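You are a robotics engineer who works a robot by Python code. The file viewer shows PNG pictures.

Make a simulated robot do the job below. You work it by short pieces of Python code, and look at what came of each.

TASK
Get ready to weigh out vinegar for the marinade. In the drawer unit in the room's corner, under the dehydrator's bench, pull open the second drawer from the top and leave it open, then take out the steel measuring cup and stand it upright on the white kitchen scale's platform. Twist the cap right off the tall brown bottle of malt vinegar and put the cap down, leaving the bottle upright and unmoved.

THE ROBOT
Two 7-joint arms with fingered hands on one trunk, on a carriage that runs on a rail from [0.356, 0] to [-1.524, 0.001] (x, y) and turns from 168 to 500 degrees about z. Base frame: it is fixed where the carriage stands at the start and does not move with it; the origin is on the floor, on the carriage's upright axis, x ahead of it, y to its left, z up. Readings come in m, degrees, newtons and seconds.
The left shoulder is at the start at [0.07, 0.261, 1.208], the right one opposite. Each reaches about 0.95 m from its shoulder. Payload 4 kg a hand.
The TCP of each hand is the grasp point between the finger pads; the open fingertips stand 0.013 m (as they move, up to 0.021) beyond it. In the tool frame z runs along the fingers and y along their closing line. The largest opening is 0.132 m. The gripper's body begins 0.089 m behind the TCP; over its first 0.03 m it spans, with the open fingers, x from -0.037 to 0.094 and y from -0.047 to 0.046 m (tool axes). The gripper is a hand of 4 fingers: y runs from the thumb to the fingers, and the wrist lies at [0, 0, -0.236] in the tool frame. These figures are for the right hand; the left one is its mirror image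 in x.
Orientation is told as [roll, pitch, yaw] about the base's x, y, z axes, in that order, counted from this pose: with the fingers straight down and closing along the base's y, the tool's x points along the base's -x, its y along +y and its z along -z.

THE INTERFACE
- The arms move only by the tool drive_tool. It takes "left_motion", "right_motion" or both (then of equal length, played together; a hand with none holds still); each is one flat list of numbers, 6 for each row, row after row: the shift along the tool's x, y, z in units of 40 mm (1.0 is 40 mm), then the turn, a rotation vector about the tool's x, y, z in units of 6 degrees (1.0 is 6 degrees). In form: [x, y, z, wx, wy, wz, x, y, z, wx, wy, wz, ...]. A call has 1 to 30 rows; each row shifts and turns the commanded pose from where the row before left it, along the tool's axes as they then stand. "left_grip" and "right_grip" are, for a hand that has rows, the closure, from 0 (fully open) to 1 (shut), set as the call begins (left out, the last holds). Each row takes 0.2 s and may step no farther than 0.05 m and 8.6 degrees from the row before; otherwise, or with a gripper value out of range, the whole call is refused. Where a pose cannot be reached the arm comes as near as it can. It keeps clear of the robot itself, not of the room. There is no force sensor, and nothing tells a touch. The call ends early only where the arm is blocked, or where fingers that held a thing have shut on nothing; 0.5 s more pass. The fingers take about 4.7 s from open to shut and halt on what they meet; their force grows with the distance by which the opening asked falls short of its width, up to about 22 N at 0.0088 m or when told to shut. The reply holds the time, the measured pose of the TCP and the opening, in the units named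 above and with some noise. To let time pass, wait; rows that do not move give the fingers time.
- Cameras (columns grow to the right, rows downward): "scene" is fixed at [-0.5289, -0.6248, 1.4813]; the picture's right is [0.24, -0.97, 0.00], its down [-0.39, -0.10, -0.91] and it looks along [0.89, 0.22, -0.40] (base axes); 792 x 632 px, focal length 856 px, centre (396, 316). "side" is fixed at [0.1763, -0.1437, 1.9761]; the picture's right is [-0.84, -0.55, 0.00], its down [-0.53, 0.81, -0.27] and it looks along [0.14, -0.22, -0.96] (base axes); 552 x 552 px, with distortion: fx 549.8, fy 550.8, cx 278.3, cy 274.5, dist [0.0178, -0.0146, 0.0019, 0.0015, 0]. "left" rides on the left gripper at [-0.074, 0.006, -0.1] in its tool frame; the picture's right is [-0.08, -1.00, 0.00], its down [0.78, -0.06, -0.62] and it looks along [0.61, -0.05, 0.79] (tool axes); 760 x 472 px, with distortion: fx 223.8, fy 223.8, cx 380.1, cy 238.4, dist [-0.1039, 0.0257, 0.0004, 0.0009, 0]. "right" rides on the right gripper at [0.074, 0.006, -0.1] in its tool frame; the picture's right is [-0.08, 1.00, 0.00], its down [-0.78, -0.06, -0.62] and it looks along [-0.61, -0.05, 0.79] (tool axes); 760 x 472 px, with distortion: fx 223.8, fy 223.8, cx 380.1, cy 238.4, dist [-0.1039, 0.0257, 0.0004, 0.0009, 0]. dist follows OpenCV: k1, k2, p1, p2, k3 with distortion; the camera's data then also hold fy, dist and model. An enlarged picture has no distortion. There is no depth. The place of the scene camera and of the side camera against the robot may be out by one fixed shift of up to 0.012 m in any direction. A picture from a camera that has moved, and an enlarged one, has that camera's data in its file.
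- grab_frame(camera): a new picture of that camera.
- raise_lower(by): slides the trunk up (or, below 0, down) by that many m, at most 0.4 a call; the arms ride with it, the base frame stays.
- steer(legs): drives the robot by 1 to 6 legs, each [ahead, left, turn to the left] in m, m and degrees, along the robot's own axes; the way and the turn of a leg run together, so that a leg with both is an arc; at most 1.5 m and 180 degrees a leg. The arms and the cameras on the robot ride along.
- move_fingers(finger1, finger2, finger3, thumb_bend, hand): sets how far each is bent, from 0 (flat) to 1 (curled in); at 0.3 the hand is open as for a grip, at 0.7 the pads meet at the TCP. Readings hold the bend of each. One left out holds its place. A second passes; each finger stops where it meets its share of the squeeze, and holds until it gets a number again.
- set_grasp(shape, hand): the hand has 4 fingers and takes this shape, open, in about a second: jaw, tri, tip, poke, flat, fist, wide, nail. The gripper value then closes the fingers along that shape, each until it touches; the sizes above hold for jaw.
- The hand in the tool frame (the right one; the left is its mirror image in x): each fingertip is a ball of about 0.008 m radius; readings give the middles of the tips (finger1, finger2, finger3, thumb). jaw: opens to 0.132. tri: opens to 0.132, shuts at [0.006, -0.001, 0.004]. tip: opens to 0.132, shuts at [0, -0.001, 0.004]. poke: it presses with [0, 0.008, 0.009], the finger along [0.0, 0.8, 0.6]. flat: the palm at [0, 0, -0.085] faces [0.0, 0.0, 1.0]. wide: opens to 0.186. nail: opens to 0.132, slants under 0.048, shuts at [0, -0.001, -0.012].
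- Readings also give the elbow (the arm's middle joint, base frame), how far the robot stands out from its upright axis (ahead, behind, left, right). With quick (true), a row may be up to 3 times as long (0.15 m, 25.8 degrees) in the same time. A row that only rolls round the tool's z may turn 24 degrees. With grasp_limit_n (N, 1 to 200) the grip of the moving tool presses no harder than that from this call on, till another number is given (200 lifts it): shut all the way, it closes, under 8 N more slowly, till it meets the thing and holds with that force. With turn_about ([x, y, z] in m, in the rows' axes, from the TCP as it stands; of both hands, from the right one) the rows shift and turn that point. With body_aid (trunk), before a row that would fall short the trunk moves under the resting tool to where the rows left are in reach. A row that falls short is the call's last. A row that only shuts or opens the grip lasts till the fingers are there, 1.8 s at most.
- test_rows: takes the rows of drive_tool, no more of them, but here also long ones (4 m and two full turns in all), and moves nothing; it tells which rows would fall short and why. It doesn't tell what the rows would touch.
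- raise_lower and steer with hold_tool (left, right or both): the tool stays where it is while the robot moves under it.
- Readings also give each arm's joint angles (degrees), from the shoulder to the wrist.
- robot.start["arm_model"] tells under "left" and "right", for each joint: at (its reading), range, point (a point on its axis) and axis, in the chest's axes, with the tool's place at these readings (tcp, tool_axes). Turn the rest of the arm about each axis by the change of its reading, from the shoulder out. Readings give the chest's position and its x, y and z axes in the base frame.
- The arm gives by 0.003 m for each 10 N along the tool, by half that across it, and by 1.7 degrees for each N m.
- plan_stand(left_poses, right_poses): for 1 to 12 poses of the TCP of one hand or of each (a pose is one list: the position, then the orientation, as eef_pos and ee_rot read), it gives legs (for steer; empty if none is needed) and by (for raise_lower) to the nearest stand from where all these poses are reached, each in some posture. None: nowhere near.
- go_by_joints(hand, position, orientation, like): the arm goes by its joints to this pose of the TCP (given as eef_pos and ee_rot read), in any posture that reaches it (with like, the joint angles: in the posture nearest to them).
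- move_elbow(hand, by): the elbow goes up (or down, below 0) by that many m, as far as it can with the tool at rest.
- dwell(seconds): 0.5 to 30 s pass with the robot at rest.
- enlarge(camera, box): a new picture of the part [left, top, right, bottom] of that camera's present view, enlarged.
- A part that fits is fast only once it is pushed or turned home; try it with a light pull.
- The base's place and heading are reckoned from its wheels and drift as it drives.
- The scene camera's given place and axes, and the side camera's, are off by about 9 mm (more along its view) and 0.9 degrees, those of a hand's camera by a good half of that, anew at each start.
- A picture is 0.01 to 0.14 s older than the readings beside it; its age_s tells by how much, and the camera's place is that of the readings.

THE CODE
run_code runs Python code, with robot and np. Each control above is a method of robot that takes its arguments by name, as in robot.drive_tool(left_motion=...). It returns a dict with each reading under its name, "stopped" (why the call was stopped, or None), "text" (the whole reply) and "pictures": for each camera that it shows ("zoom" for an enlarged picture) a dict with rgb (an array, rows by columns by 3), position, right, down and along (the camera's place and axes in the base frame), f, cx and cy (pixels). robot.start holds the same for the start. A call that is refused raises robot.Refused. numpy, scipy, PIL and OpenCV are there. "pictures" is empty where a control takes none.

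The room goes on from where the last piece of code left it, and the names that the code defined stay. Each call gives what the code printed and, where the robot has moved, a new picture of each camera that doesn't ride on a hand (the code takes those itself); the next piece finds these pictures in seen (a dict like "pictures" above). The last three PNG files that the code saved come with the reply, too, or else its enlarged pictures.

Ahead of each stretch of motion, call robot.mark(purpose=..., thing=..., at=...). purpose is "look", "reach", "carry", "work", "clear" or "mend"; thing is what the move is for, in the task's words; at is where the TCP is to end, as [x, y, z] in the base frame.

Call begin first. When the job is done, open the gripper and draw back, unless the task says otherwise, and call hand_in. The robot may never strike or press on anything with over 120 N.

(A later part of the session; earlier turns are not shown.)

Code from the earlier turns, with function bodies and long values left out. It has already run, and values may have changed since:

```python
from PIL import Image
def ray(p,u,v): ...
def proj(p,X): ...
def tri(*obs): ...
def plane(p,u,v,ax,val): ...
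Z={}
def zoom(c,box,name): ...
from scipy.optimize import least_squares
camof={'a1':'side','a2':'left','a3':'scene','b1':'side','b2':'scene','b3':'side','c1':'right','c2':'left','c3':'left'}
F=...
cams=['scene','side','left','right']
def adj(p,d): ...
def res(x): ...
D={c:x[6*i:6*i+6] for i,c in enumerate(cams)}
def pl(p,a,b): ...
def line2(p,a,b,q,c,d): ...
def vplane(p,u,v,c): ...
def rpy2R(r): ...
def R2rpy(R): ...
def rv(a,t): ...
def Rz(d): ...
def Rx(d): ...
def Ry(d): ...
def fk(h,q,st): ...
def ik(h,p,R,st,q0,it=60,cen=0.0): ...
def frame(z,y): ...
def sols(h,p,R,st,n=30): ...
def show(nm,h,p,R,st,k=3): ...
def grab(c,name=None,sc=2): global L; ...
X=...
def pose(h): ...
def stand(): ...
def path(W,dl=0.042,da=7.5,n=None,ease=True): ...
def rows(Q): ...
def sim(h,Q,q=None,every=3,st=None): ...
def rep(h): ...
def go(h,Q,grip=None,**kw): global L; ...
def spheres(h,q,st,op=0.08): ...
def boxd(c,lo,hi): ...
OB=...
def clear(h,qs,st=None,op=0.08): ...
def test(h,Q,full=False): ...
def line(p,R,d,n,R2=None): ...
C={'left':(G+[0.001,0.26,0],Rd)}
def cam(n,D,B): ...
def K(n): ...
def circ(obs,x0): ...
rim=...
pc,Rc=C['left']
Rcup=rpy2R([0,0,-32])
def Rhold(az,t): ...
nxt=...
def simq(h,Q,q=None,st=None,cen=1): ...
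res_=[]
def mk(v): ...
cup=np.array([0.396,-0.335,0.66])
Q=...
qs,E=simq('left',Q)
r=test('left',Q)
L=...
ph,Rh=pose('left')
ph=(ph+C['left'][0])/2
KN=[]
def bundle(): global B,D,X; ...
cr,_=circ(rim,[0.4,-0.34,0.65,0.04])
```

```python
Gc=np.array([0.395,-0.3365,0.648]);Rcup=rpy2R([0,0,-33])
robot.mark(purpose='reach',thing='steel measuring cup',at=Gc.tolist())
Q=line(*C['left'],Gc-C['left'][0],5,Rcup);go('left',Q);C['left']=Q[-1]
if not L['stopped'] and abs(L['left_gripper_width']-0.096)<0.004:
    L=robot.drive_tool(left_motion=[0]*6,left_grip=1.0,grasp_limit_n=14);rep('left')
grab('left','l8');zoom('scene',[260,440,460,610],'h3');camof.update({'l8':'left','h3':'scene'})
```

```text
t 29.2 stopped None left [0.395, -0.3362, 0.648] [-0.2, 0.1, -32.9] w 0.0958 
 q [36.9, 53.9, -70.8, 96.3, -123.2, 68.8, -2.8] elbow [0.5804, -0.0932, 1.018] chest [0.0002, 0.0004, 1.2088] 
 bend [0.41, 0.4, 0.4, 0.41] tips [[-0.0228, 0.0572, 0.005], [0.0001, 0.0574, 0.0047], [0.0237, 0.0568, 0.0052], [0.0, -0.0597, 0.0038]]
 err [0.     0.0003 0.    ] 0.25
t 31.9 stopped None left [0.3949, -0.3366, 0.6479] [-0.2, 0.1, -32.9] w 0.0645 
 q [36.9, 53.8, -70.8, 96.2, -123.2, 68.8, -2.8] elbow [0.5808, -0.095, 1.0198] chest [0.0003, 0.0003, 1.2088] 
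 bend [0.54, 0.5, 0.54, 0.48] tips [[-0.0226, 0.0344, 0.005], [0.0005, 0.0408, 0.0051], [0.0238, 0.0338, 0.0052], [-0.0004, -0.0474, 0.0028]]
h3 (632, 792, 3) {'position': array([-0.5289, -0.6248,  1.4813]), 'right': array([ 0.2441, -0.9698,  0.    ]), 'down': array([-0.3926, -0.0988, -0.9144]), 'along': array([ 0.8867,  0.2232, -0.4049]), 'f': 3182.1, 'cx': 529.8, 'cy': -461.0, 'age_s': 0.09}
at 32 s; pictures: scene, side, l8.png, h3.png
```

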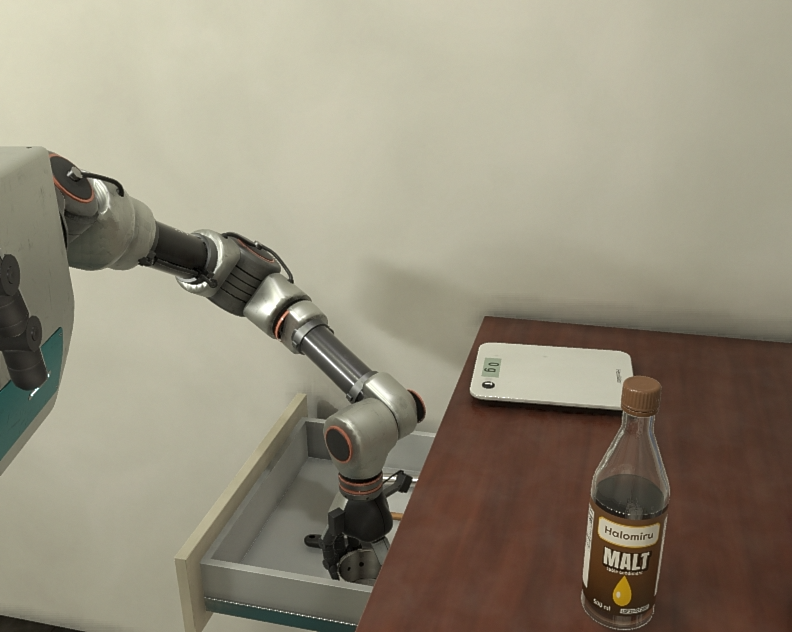

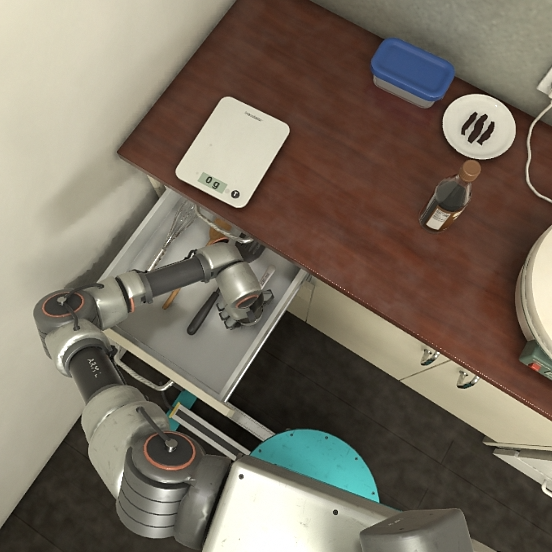

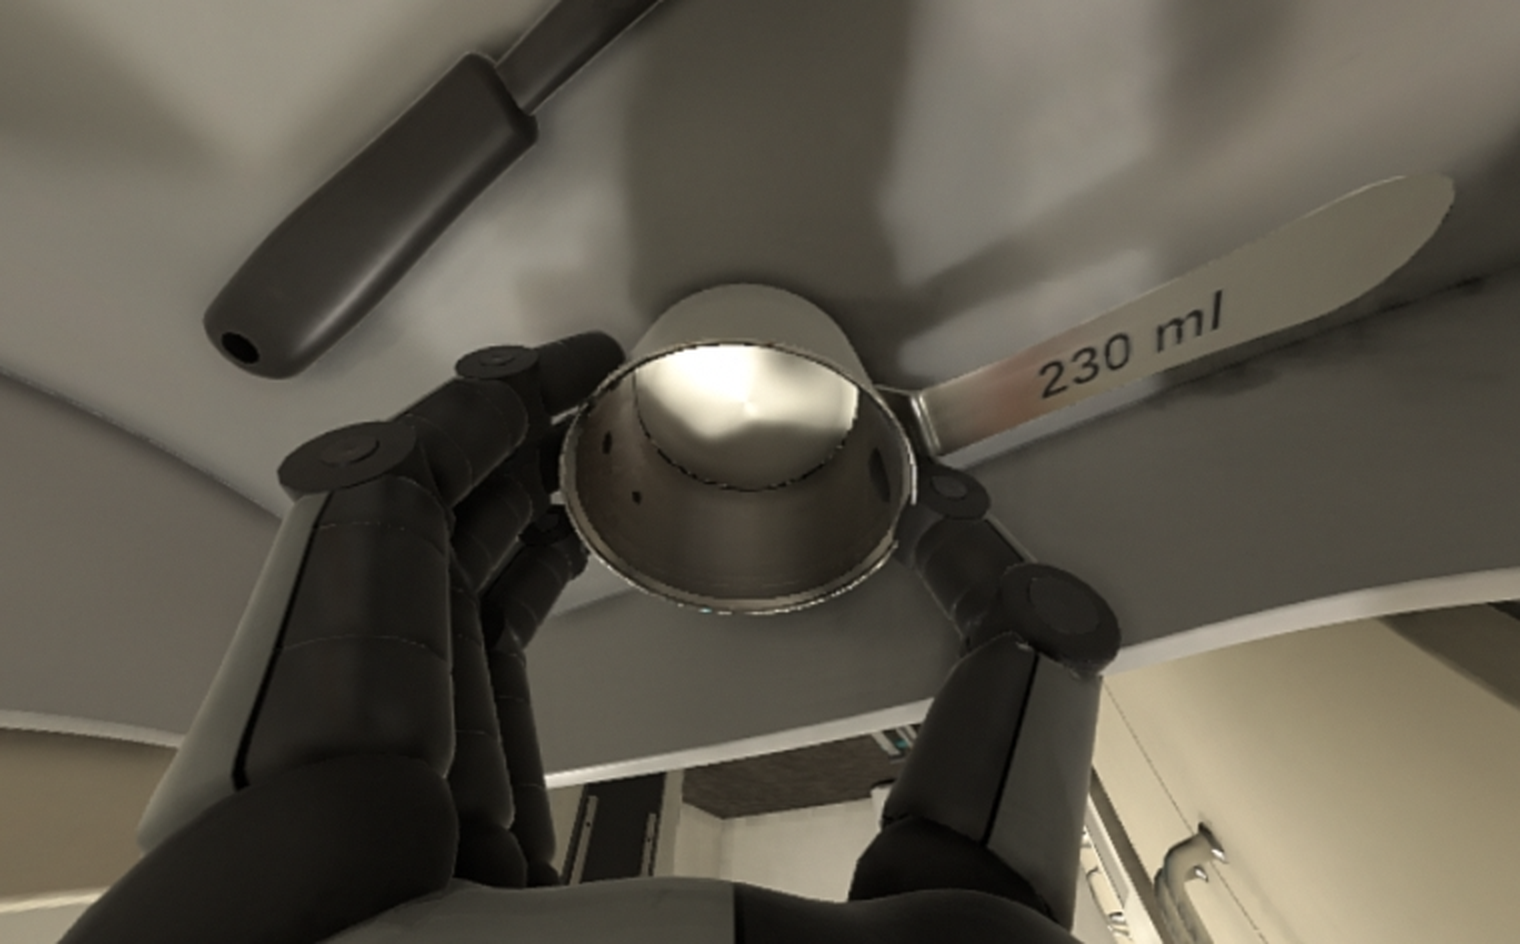

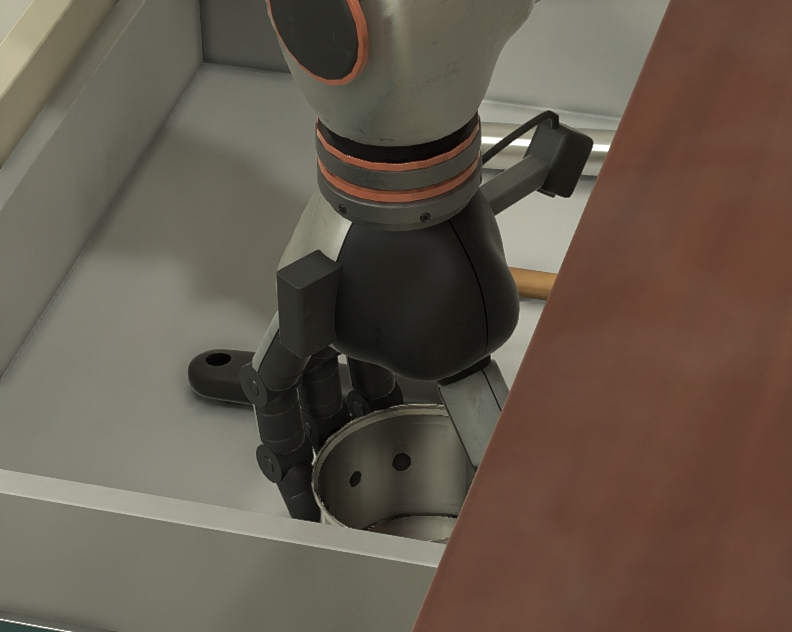

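```python
cs=np.array([plane(K('c1'),*uv,2,0.9215) for uv in [(250,252),(460,220),(499,355),(314,379)]]);print(cs,cs.mean(0))
SC=np.array([0.564,-0.577,0.9215]);Rs=rpy2R([0,0,-62])
Q=path([C['left'],(Gc+[0,0.006,0.03],Rcup),([0.395,-0.29,0.76],rpy2R([0,0,-40])),([0.41,-0.30,0.965],rpy2R([0,0,-60])),([0.47,-0.41,1.005],Rs),(SC+[0,0,0.06],Rs)],dl=0.036)
qs,E=simq('left',Q);print(len(Q),E,qs.max(0).round(0),qs[-1].round(0),abs(np.diff(qs,axis=0)).max(),clear('left',qs,op=0.06))
tip=Rcup.T@(np.array([0.397,-0.464,0.668])-Gc);print(np.array([p+R@tip for p,R in Q]).round(3)[::2])
r=test('left',Q)
if 'every row' in r['text']:
    robot.mark(purpose='carry',thing='steel measuring cup',at=(SC+[0,0,0.034]).tolist())
    go('left',Q);C['left']=Q[-1]
    grab('left','l9');zoom('scene',[455,270,665,430],'i1');zoom('left',[200,120,520,340],'i2');camof.update({'l9':'left','i1':'scene','i2':'left'})
```

```text
[[ 0.4839 -0.6783  0.9215]
 [ 0.4673 -0.4685  0.9215]
 [ 0.637  -0.4528  0.9215]
 [ 0.6554 -0.6708  0.9215]] [ 0.5609 -0.5676  0.9215]
21 5.918934020529333e-06 [ 82.  71. -59. 126. -93. 105.  -1.] [  82.   41.  -67.   49. -106.   99.  -70.] 10.624362989749166 {'bench': (0.04, 'fore', 0), 'unit': (0.027, 'cam', 0), 'scale': (0.044, 'tip', 20), 'wall': (0.079, 'upper', 10), 'bottle': (0.301, 'tip', 15), 'dehyd': (0.383, 'fore', 0), 'front': (0.094, 'tip', 4), 'h2': (0.139, 'tip', 3)}
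[[ 0.397 -0.464  0.668]
 [ 0.393 -0.449  0.717]
 [ 0.382 -0.417  0.778]
 [ 0.37  -0.416  0.847]
 [ 0.361 -0.415  0.917]
 [ 0.354 -0.415  0.985]
 [ 0.381 -0.466  1.015]
 [ 0.412 -0.526  1.025]
 [ 0.445 -0.586  1.024]
 [ 0.479 -0.646  1.015]
 [ 0.504 -0.689  1.002]]
every row is in reach
t 36.4 stopped None left [0.5633, -0.5781, 0.9808] [-0.2, 0.1, -62.3] w 0.0646 
 q [79.2, 40.2, -61.1, 49.3, -110.6, 100.8, -70.4] elbow [0.5513, -0.25, 1.1632] chest [-0.001, -0.0003, 1.2082] 
 bend [0.54, 0.5, 0.54, 0.48] tips [[-0.0226, 0.0344, 0.005], [0.0005, 0.0408, 0.0051], [0.0238, 0.0338, 0.0052], [-0.0004, -0.0474, 0.0028]]
 err [-0.0007 -0.0011 -0.0007] 0.37
i1 (632, 792, 3) {'position': array([-0.5289, -0.6248,  1.4813]), 'right': array([ 0.2441, -0.9698,  0.    ]), 'down': array([-0.3926, -0.0988, -0.9144]), 'along': array([ 0.8867,  0.2232, -0.4049]), 'f': 3228.2, 'cx': -222.5, 'cy': 187.8, 'age_s': 0.088}
i2 (473, 760, 3) {'position': array([ 0.6028, -0.6397,  1.0808]), 'right': array([-0.8462, -0.533 ,  0.0031]), 'down': array([-0.4176,  0.6667,  0.6175]), 'along': array([-0.3311,  0.5212, -0.7867]), 'f': 440.9, 'cx': 427.2, 'cy': 255.1, 'age_s': 0.029}
at 36 s; pictures: scene, side, l9.png, i1.png, i2.png
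```

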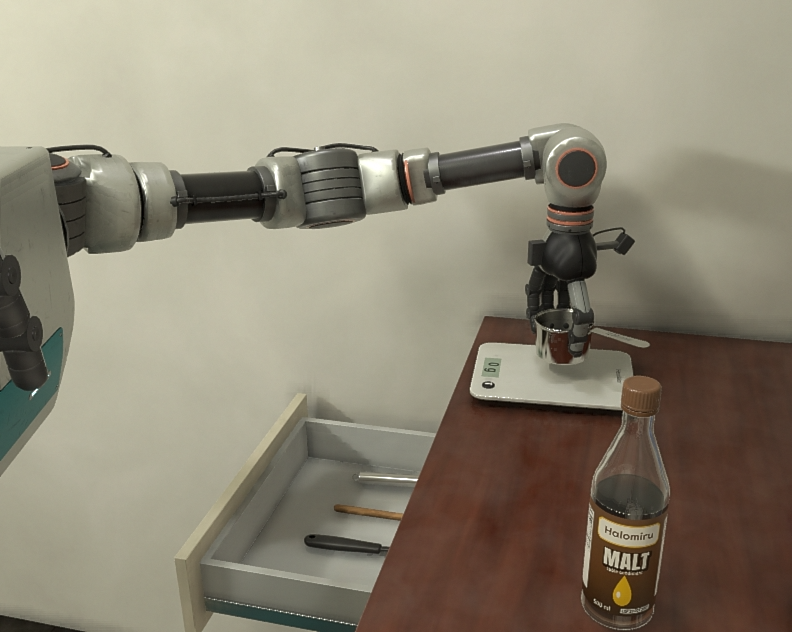

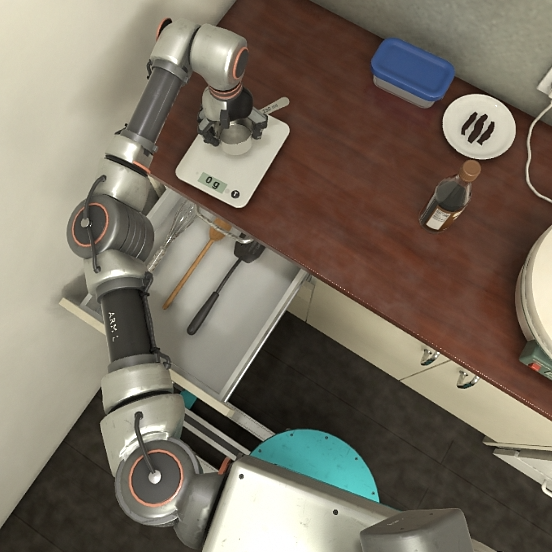

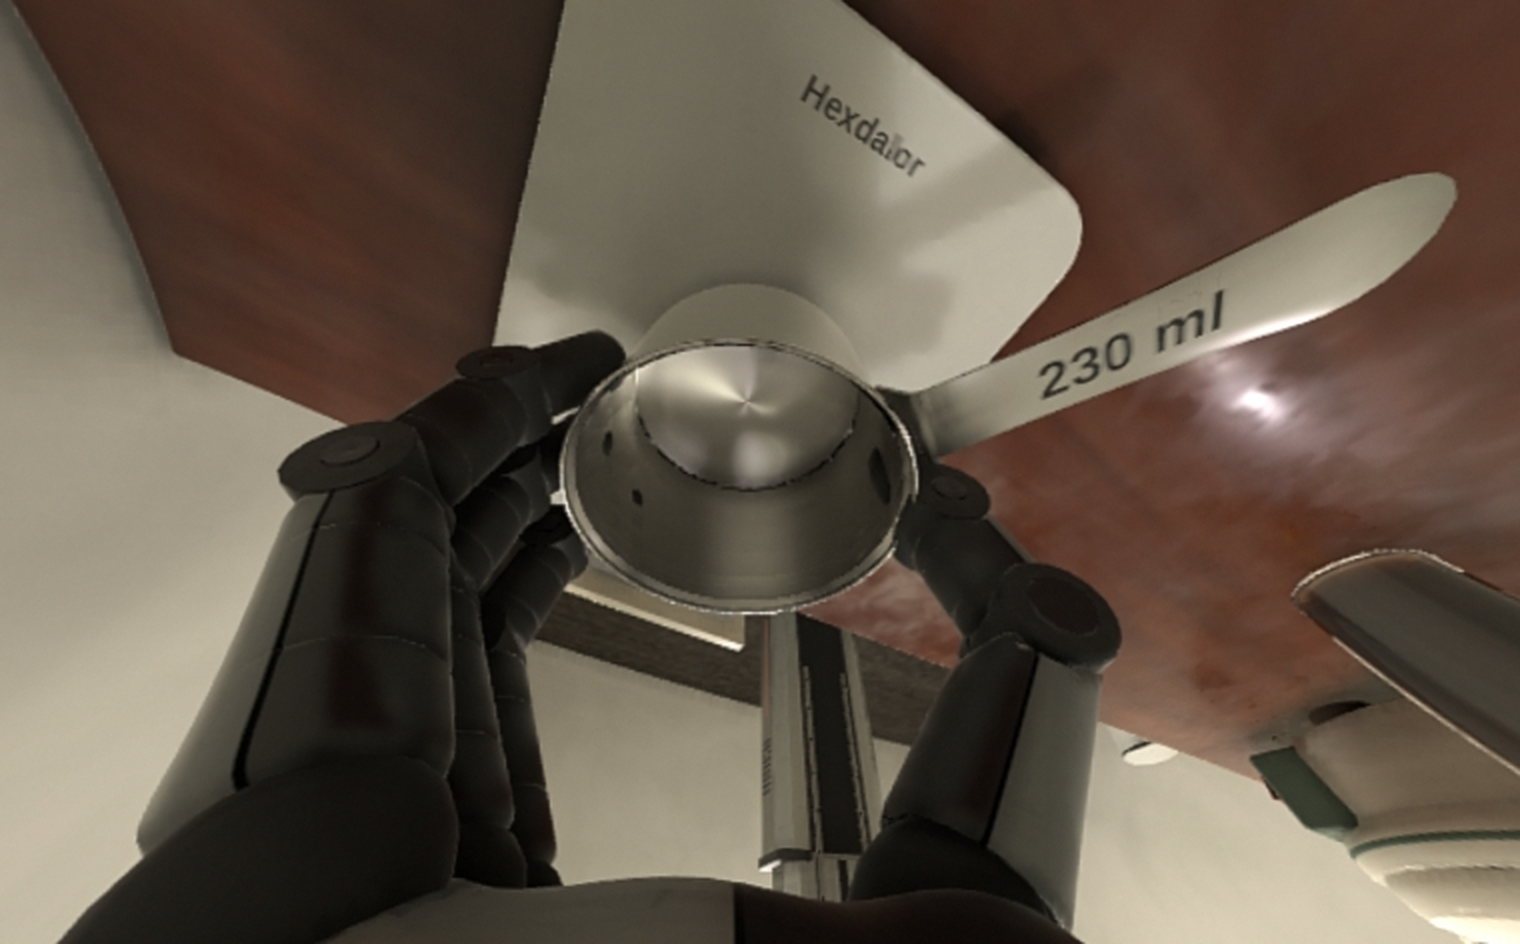

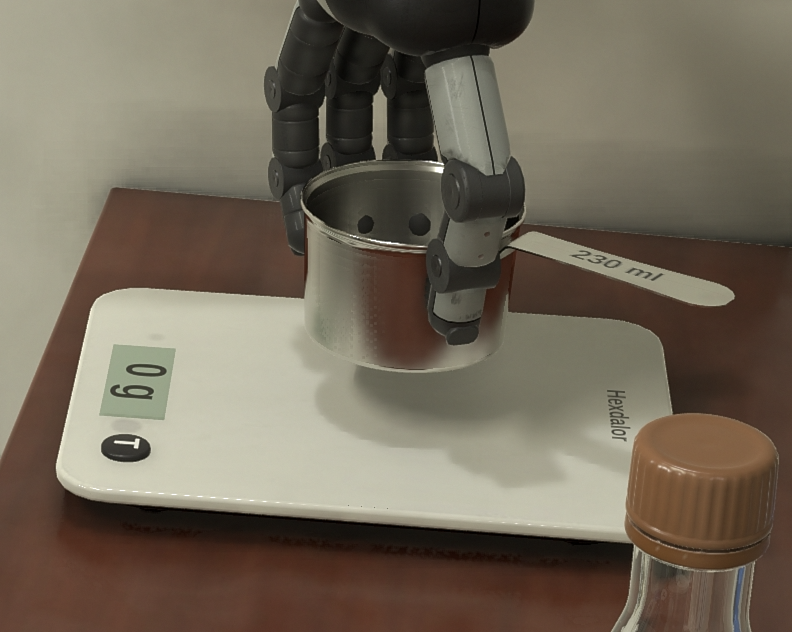

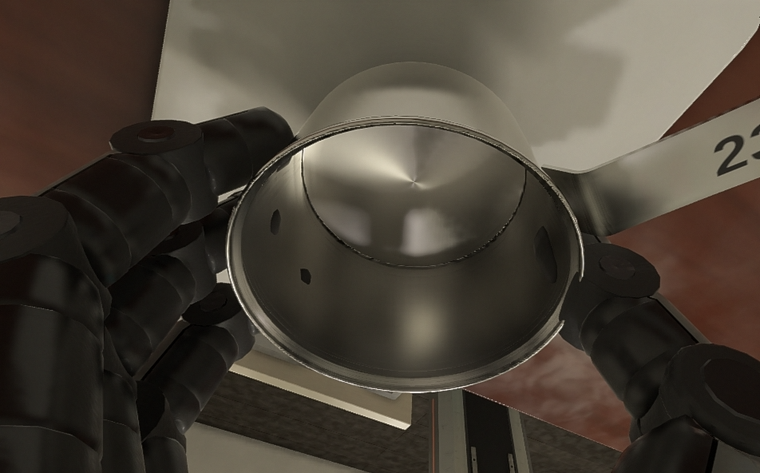

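```python
cr,_=circ([('i1',[(301,203),(413,160),(526,208),(400,251),(335,240)]),('i2',[(226,248),(410,116),(585,250),(405,393),(280,152),(280,352),(520,363)])],[0.56,-0.58,1.0,0.04]);print(cr,_)
o,d=ray(K('i1'),405,372);u=(cr[:2]-o[:2]);dist=np.linalg.norm(u)-0.0355;zb=o[2]+d[2]*dist/np.linalg.norm(d[:2]);print('bottom',zb)
print('hex',tri((K('l9'),862/2,127/2),(K('b2'),617,359),(K('b3'),456,174)),'corner',tri((K('l9'),174/2,351/2),(K('b2'),112,131),(K('b3'),36,283)))
```

```text
[ 0.56   -0.579   1.0021  0.0409] 2.31
bottom 0.9525767434010739
hex (array([ 0.57  , -0.6596,  0.9206]), [0.0011, 0.0005, 0.0014]) corner (array([ 0.7812, -0.4396,  0.8997]), [0.001, 0.0004, 0.0012])
at 36 s; pictures: none, as the robot has not moved
```

```python
Q=line(*C['left'],[0.001,0,-0.028],5);go('left',Q);C['left']=Q[-1]
zoom('scene',[455,270,665,430],'i3');zoom('side',[165,85,305,225],'i4');zoom('left',[200,120,520,340],'i5')
```

```text
t 37.6 stopped None left [0.5666, -0.5776, 0.9526] [-0.1, 0.0, -62.2] w 0.0646 
 q [76.7, 40.5, -61.4, 49.5, -110.7, 98.0, -70.5] elbow [0.5521, -0.2464, 1.1539] chest [-0.0009, -0.0003, 1.2082] 
 bend [0.54, 0.5, 0.54, 0.48] tips [[-0.0226, 0.0344, 0.005], [0.0005, 0.0408, 0.0051], [0.0238, 0.0338, 0.0052], [-0.0004, -0.0474, 0.0028]]
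 err [ 0.0016 -0.0006 -0.0009] 0.22
i3 (632, 792, 3) {'position': array([-0.5289, -0.6248,  1.4813]), 'right': array([ 0.2441, -0.9698,  0.    ]), 'down': array([-0.3926, -0.0988, -0.9144]), 'along': array([ 0.8867,  0.2232, -0.4049]), 'f': 3228.2, 'cx': -222.5, 'cy': 187.8, 'age_s': 0.075}
i4 (552, 552, 3) {'position': array([ 0.1763, -0.1437,  1.9761]), 'right': array([-0.8384, -0.545 ,  0.    ]), 'down': array([-0.5255,  0.8084, -0.2651]), 'along': array([ 0.1445, -0.2223, -0.9642]), 'f': 2166.4, 'cx': 446.7, 'cy': 746.1, 'age_s': 0.109}
i5 (473, 760, 3) {'position': array([ 0.6045, -0.6395,  1.0534]), 'right': array([-0.8462, -0.533 ,  0.0014]), 'down': array([-0.4193,  0.6674,  0.6155]), 'along': array([-0.3289,  0.5201, -0.7882]), 'f': 440.9, 'cx': 427.2, 'cy': 255.1, 'age_s': 0.049}
at 38 s; pictures: scene, side, i3.png, i4.png, i5.png
```

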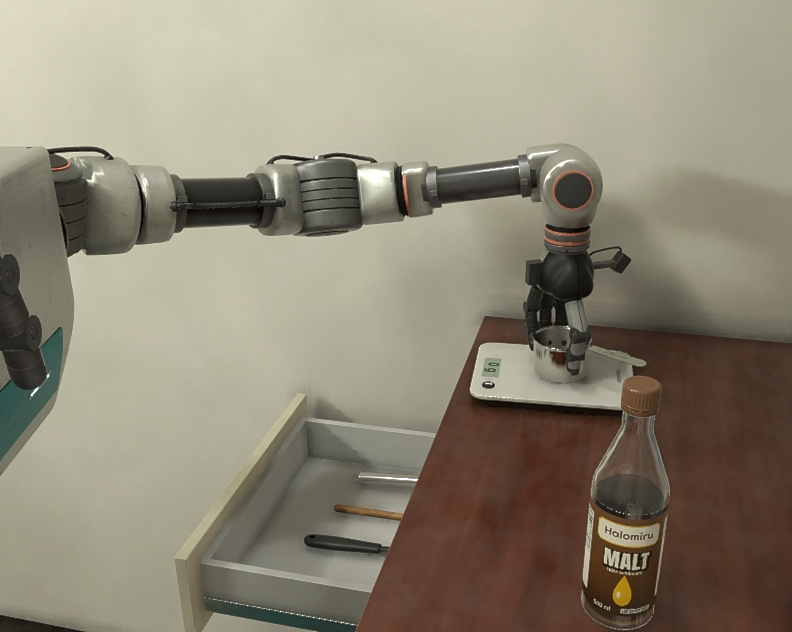

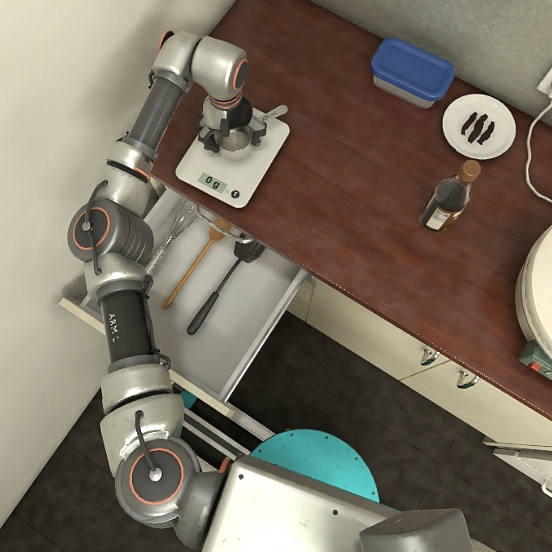

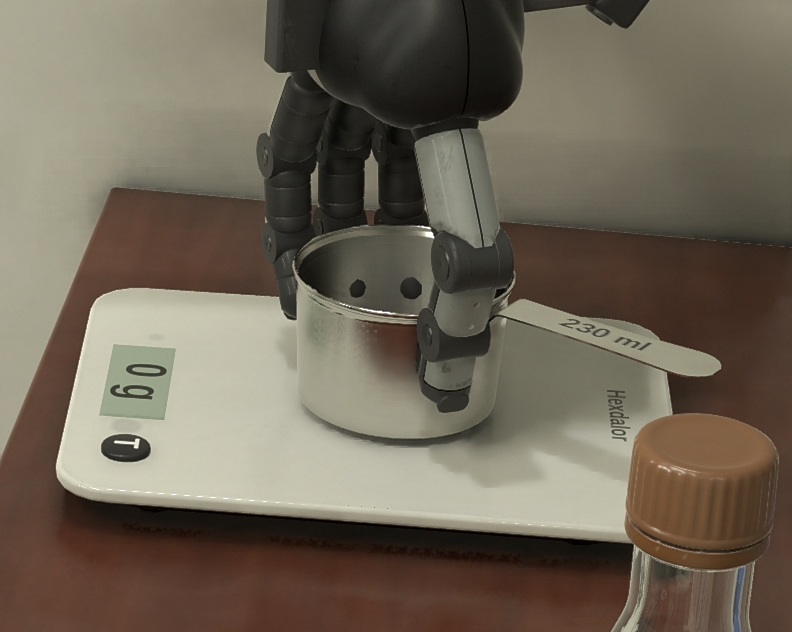

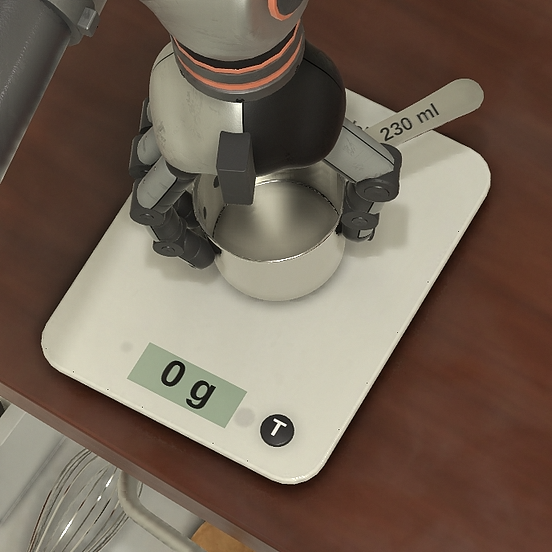

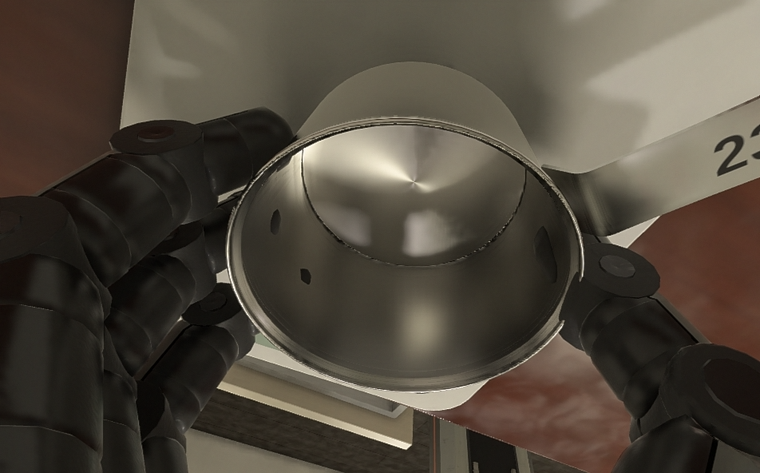

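```python
camof.update({'i3':'scene','i4':'side','i5':'left'})
print(circ([('i3',[(398,438),(330,423),(470,427)]),('i4',[(280,302),(240,291),(318,289)]),('i5',[(413,62),(350,78),(480,83)])],[0.56,-0.58,0.92,0.036]))
print(circ([('i3',[(293,270),(402,225),(515,273),(400,322)]),('i4',[(268,263),(343,190),(194,190),(320,243)]),('i5',[(226,248),(410,116),(585,250),(405,393)])],[0.56,-0.58,0.97,0.04]))
zoom('scene',[525,345,595,400],'i6')
a=Z['i2']['rgb'];b=Z['i5']['rgb'];im=np.stack([a[...,1],b[...,1],b[...,1]],-1);Image.fromarray(im).resize((1520,946)).save('dd.png')
```

```text
(array([ 0.5616, -0.5789,  0.9256,  0.0368]), np.float64(0.73))
(array([ 0.562 , -0.5787,  0.9745,  0.0403]), np.float64(2.04))
i6 (632, 792, 3) {'position': array([-0.5289, -0.6248,  1.4813]), 'right': array([ 0.2441, -0.9698,  0.    ]), 'down': array([-0.3926, -0.0988, -0.9144]), 'along': array([ 0.8867,  0.2232, -0.4049]), 'f': 9684.5, 'cx': -1459.5, 'cy': -323.3, 'age_s': 0.075}
at 38 s; pictures: i6.png, dd.png
```

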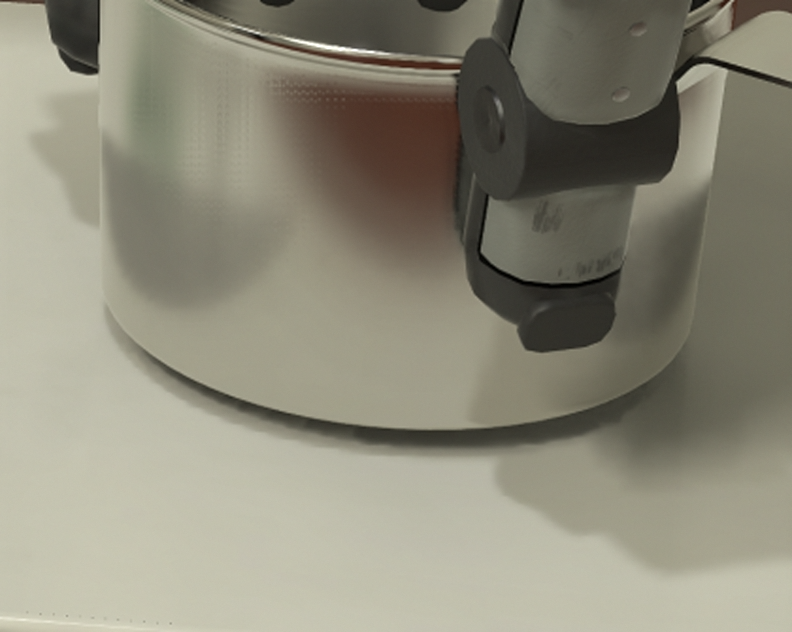

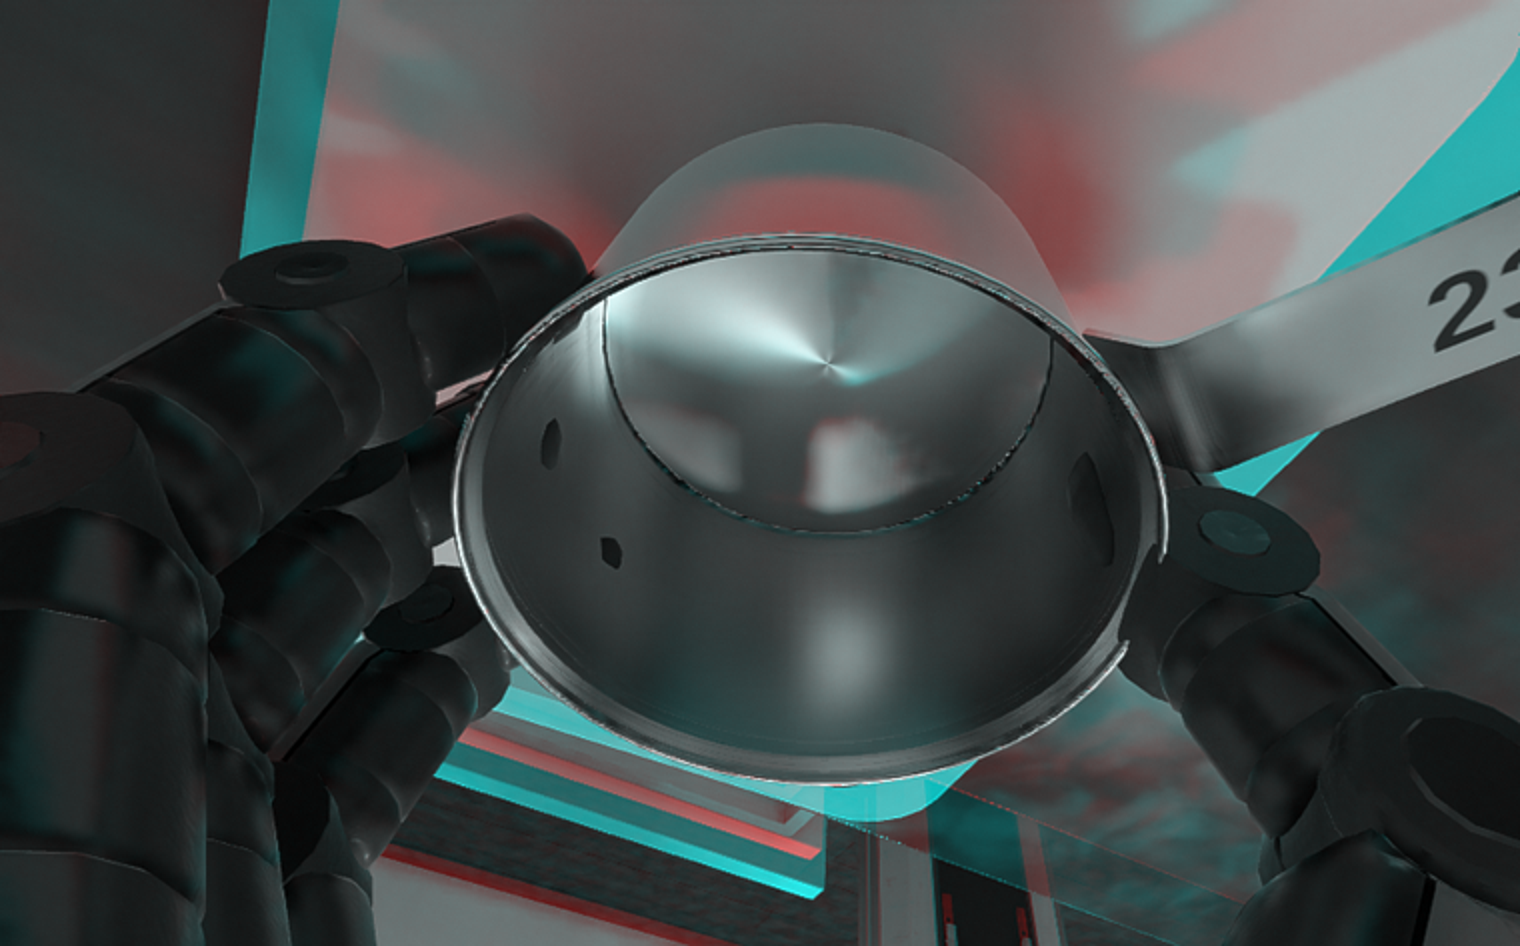

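```python
Q=line(*C['left'],[0,0,-0.0035],1);go('left',Q);C['left']=Q[-1]
zoom('scene',[455,270,665,430],'i7')
robot.mark(purpose='clear',thing='steel measuring cup',at=(C['left'][0]+[0,0,0.07]).tolist())
L=robot.drive_tool(left_motion=[0]*6,left_grip=0.15);rep('left')
zoom('scene',[455,270,665,430],'i8');zoom('scene',[525,345,595,400],'i9')
```

```text
t 38.1 stopped None left [0.5655, -0.5769, 0.9504] [-0.1, -0.1, -62.2] w 0.0646 
 q [76.5, 40.5, -61.4, 49.4, -110.7, 97.7, -70.5] elbow [0.5513, -0.2461, 1.1522] chest [-0.001, -0.0002, 1.2082] 
 bend [0.54, 0.5, 0.54, 0.48] tips [[-0.0226, 0.0344, 0.005], [0.0005, 0.0408, 0.0051], [0.0238, 0.0338, 0.0052], [-0.0004, -0.0474, 0.0028]]
 err [0.0005 0.0001 0.0004] 0.25
i7 (632, 792, 3) {'position': array([-0.5289, -0.6248,  1.4813]), 'right': array([ 0.2441, -0.9698,  0.    ]), 'down': array([-0.3926, -0.0988, -0.9144]), 'along': array([ 0.8867,  0.2232, -0.4049]), 'f': 3228.2, 'cx': -222.5, 'cy': 187.8, 'age_s': 0.06}
t 39.9 stopped None left [0.5654, -0.5769, 0.9501] [-0.1, 0.0, -62.2] w 0.1115 
 q [76.5, 40.5, -61.4, 49.5, -110.7, 97.7, -70.5] elbow [0.5513, -0.2461, 1.1522] chest [-0.001, -0.0003, 1.2082] 
 bend [0.36, 0.36, 0.36, 0.37] tips [[-0.0223, 0.0639, 0.0058], [0.0004, 0.0643, 0.0062], [0.0232, 0.0636, 0.0057], [0.0003, -0.0647, 0.0023]]
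i8 (632, 792, 3) {'position': array([-0.5289, -0.6248,  1.4813]), 'right': array([ 0.2441, -0.9698,  0.    ]), 'down': array([-0.3926, -0.0988, -0.9144]), 'along': array([ 0.8867,  0.2232, -0.4049]), 'f': 3228.2, 'cx': -222.5, 'cy': 187.8, 'age_s': 0.115}
i9 (632, 792, 3) {'position': array([-0.5289, -0.6248,  1.4813]), 'right': array([ 0.2441, -0.9698,  0.    ]), 'down': array([-0.3926, -0.0988, -0.9144]), 'along': array([ 0.8867,  0.2232, -0.4049]), 'f': 9684.5, 'cx': -1459.5, 'cy': -323.3, 'age_s': 0.115}
at 40 s; pictures: scene, side, i7.png, i8.png, i9.png
```

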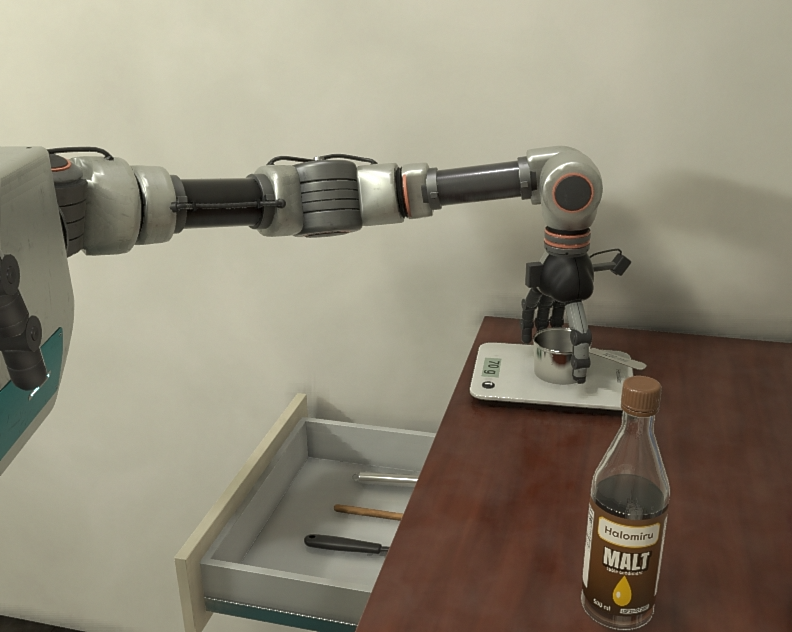

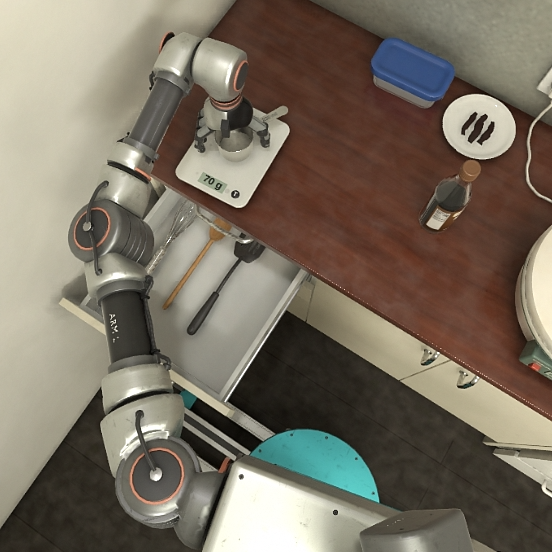

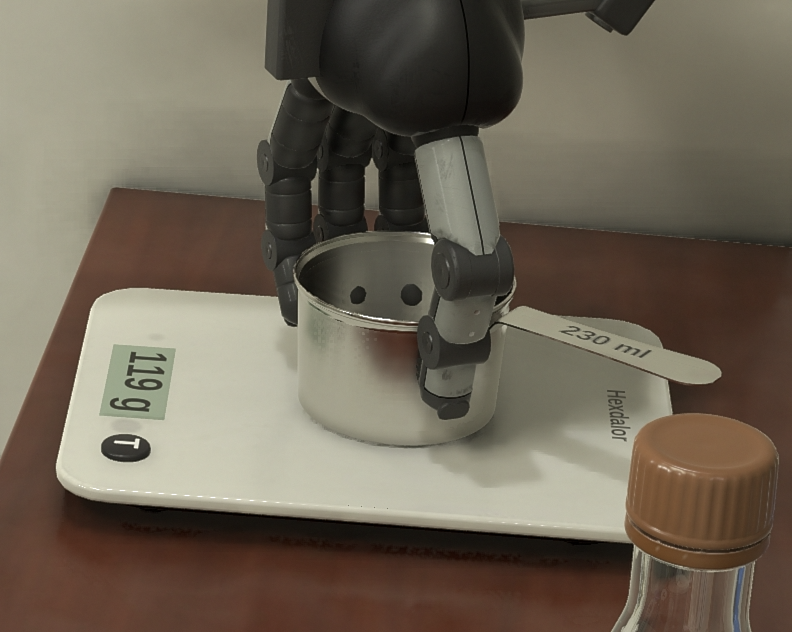

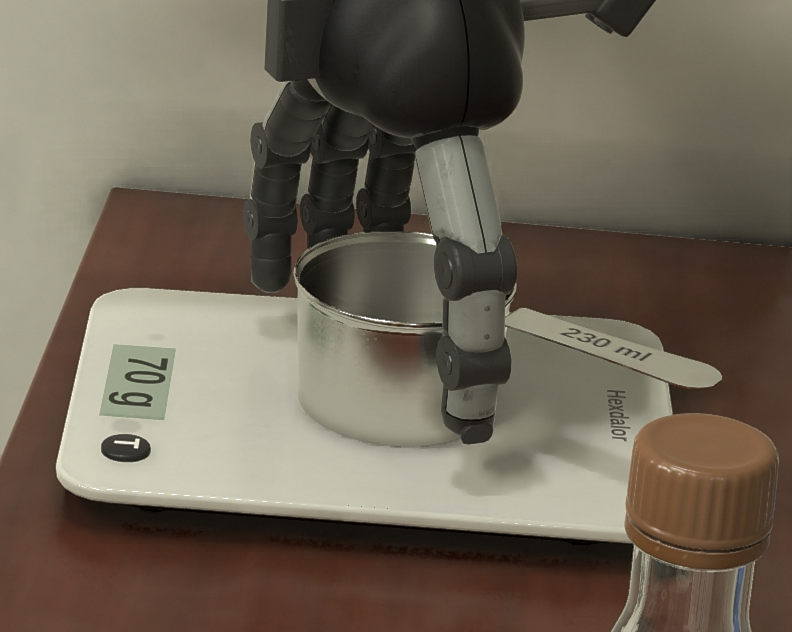

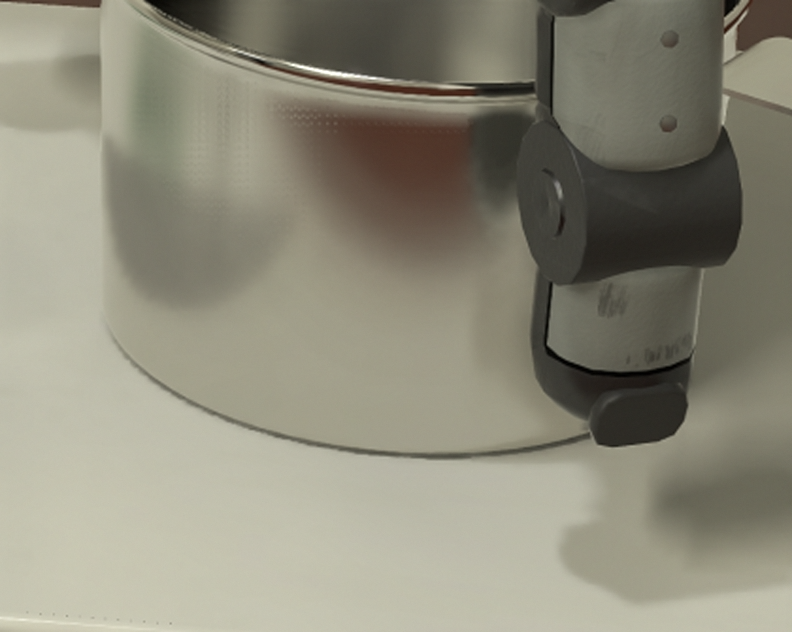

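```python
zoom('right',[180,120,620,320],'j1');camof['j1']='right'
rep('right')
print('dehyd',[tri((K('r1'),885/2,370/2),(adj(Z['l1'],D['left']),986/2,216/2))])
camof['l1']='left'
print(circ([('r1',[(660/2,510/2),(953/2,495/2),(805/2,617/2),(700/2,585/2),(915/2,575/2)]),('l1',[(985/2,60/2),(1130/2,257/2),(1300/2,198/2),(1020/2,200/2),(1500/2,47/2)])],[-0.23,-0.62,1.05,0.17]))
BT=np.array([0.128,-0.665]);Rb=Rhold(-140,13);Hb=np.append(BT,0.987)
pl_,Rl=C['left']
WL=[(pl_,Rl),(pl_+[-0.002,0.001,0.06],Rl),([0.42,-0.56,1.05],Rhold(-105,57)),(Hb-0.085*Rb[:,2],Rb)]
QL=path(WL);n=len(QL)-1
C['right']=pose('right');Rcap=rpy2R([0,0,-108])
WR=[C['right'],([0.0,-0.57,1.235],rpy2R([0,0,-98])),(np.append(BT,1.19)-Rcap@[0.0065,-0.001,0],Rcap)]
QR=path(WR,n=n)
OB['cup']=([0.49,-0.70,0.92],[0.605,-0.535,0.973]);OB['dehyd']=([-0.42,-0.82,0.9],[-0.05,-0.46,1.06])
for h,Q in(('left',QL),('right',QR)):
    qs,E=simq(h,Q);print(h,len(Q),E,qs.min(0).round(0),qs.max(0).round(0),qs[-1].round(0),abs(np.diff(qs,axis=0)).max(),clear(h,qs[2:],op=0.07))
test('left',QL+[(Hb,Rb)]);test('right',QR+[(np.append(BT,1.136),Rz(a)@Rcap) for a in(0,80,160,240,320)])
```

```text
j1 (473, 760, 3) {'position': array([-0.3179, -0.3004,  1.3988]), 'right': array([0.9885, 0.1516, 0.0008]), 'down': array([ 0.119 , -0.7788,  0.6159]), 'along': array([ 0.094 , -0.6087, -0.7878]), 'f': 348.6, 'cx': 344.7, 'cy': 268.7, 'age_s': 0.023}
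t 39.9 stopped None right [-0.3069, -0.376, 1.3011] [0.0, 0.0, -76.7] w 0.1318 
 q [16.8, 124.5, 15.9, 110.6, -44.9, 105.8, 116.9] elbow [-0.539, -0.1666, 1.4249] chest [-0.001, -0.0003, 1.2082] 
 bend [0.3, 0.3, 0.3, 0.3] tips [[0.0223, 0.0739, 0.0042], [-0.0003, 0.0741, 0.0056], [-0.0233, 0.0747, 0.0044], [-0.0003, -0.075, 0.0035]]
dehyd [(array([-0.159 , -0.4885,  0.9518]), [0.0003, 0.0003])]
(array([-0.215 , -0.669 ,  1.0231,  0.1737]), np.float64(3.44))
left 19 9.212225105006073e-06 [  42.   37.  -63.   49. -110.   31. -143.] [ 83.  58. -50. 102. -75. 103. -70.] [  42.   37.  -50.   92.  -75.   31. -143.] 14.839674633353951 {'bench': (0.074, 'tip', 16), 'unit': (0.111, 'tip', 16), 'scale': (0.072, 'tip', 0), 'wall': (0.104, 'upper', 9), 'bottle': (0.051, 'tip', 16), 'dehyd': (0.181, 'tip', 16), 'front': (0.205, 'upper', 16), 'h2': (0.273, 'upper', 16), 'cup': (0.019, 'tip', 0)}
right 19 0.14800694696883776 [-66. 125.  16.  71. -73.  81. 116.] [ 17. 147.  91. 110. -34. 105. 170.] [-66. 147.  81.  80. -69.  81. 168.] 19.345484836244907 {'bench': (0.236, 'tip', 16), 'unit': (0.273, 'tip', 16), 'scale': (0.448, 'tip', 16), 'wall': (0.684, 'tip', 16), 'bottle': (0.034, 'tip', 16), 'dehyd': (0.073, 'tip', 16), 'front': (0.695, 'tip', 15), 'h2': (0.806, 'tip', 15), 'cup': (0.437, 'tip', 16)}
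every row is in reach
right hand would fall short: row 11, 12, 13, 14, 15, 16, 17, 18, 19, 20, 21, 22, 23 (row 11: joint 2 at its end (1 is at the shoulder); short by 0.021 m and 1.0 degrees; another posture of the arm reaches the last pose; with body_aid the robot looks for a place from which the rows are in reach)
at 40 s; pictures: scene, side, j1.png
```

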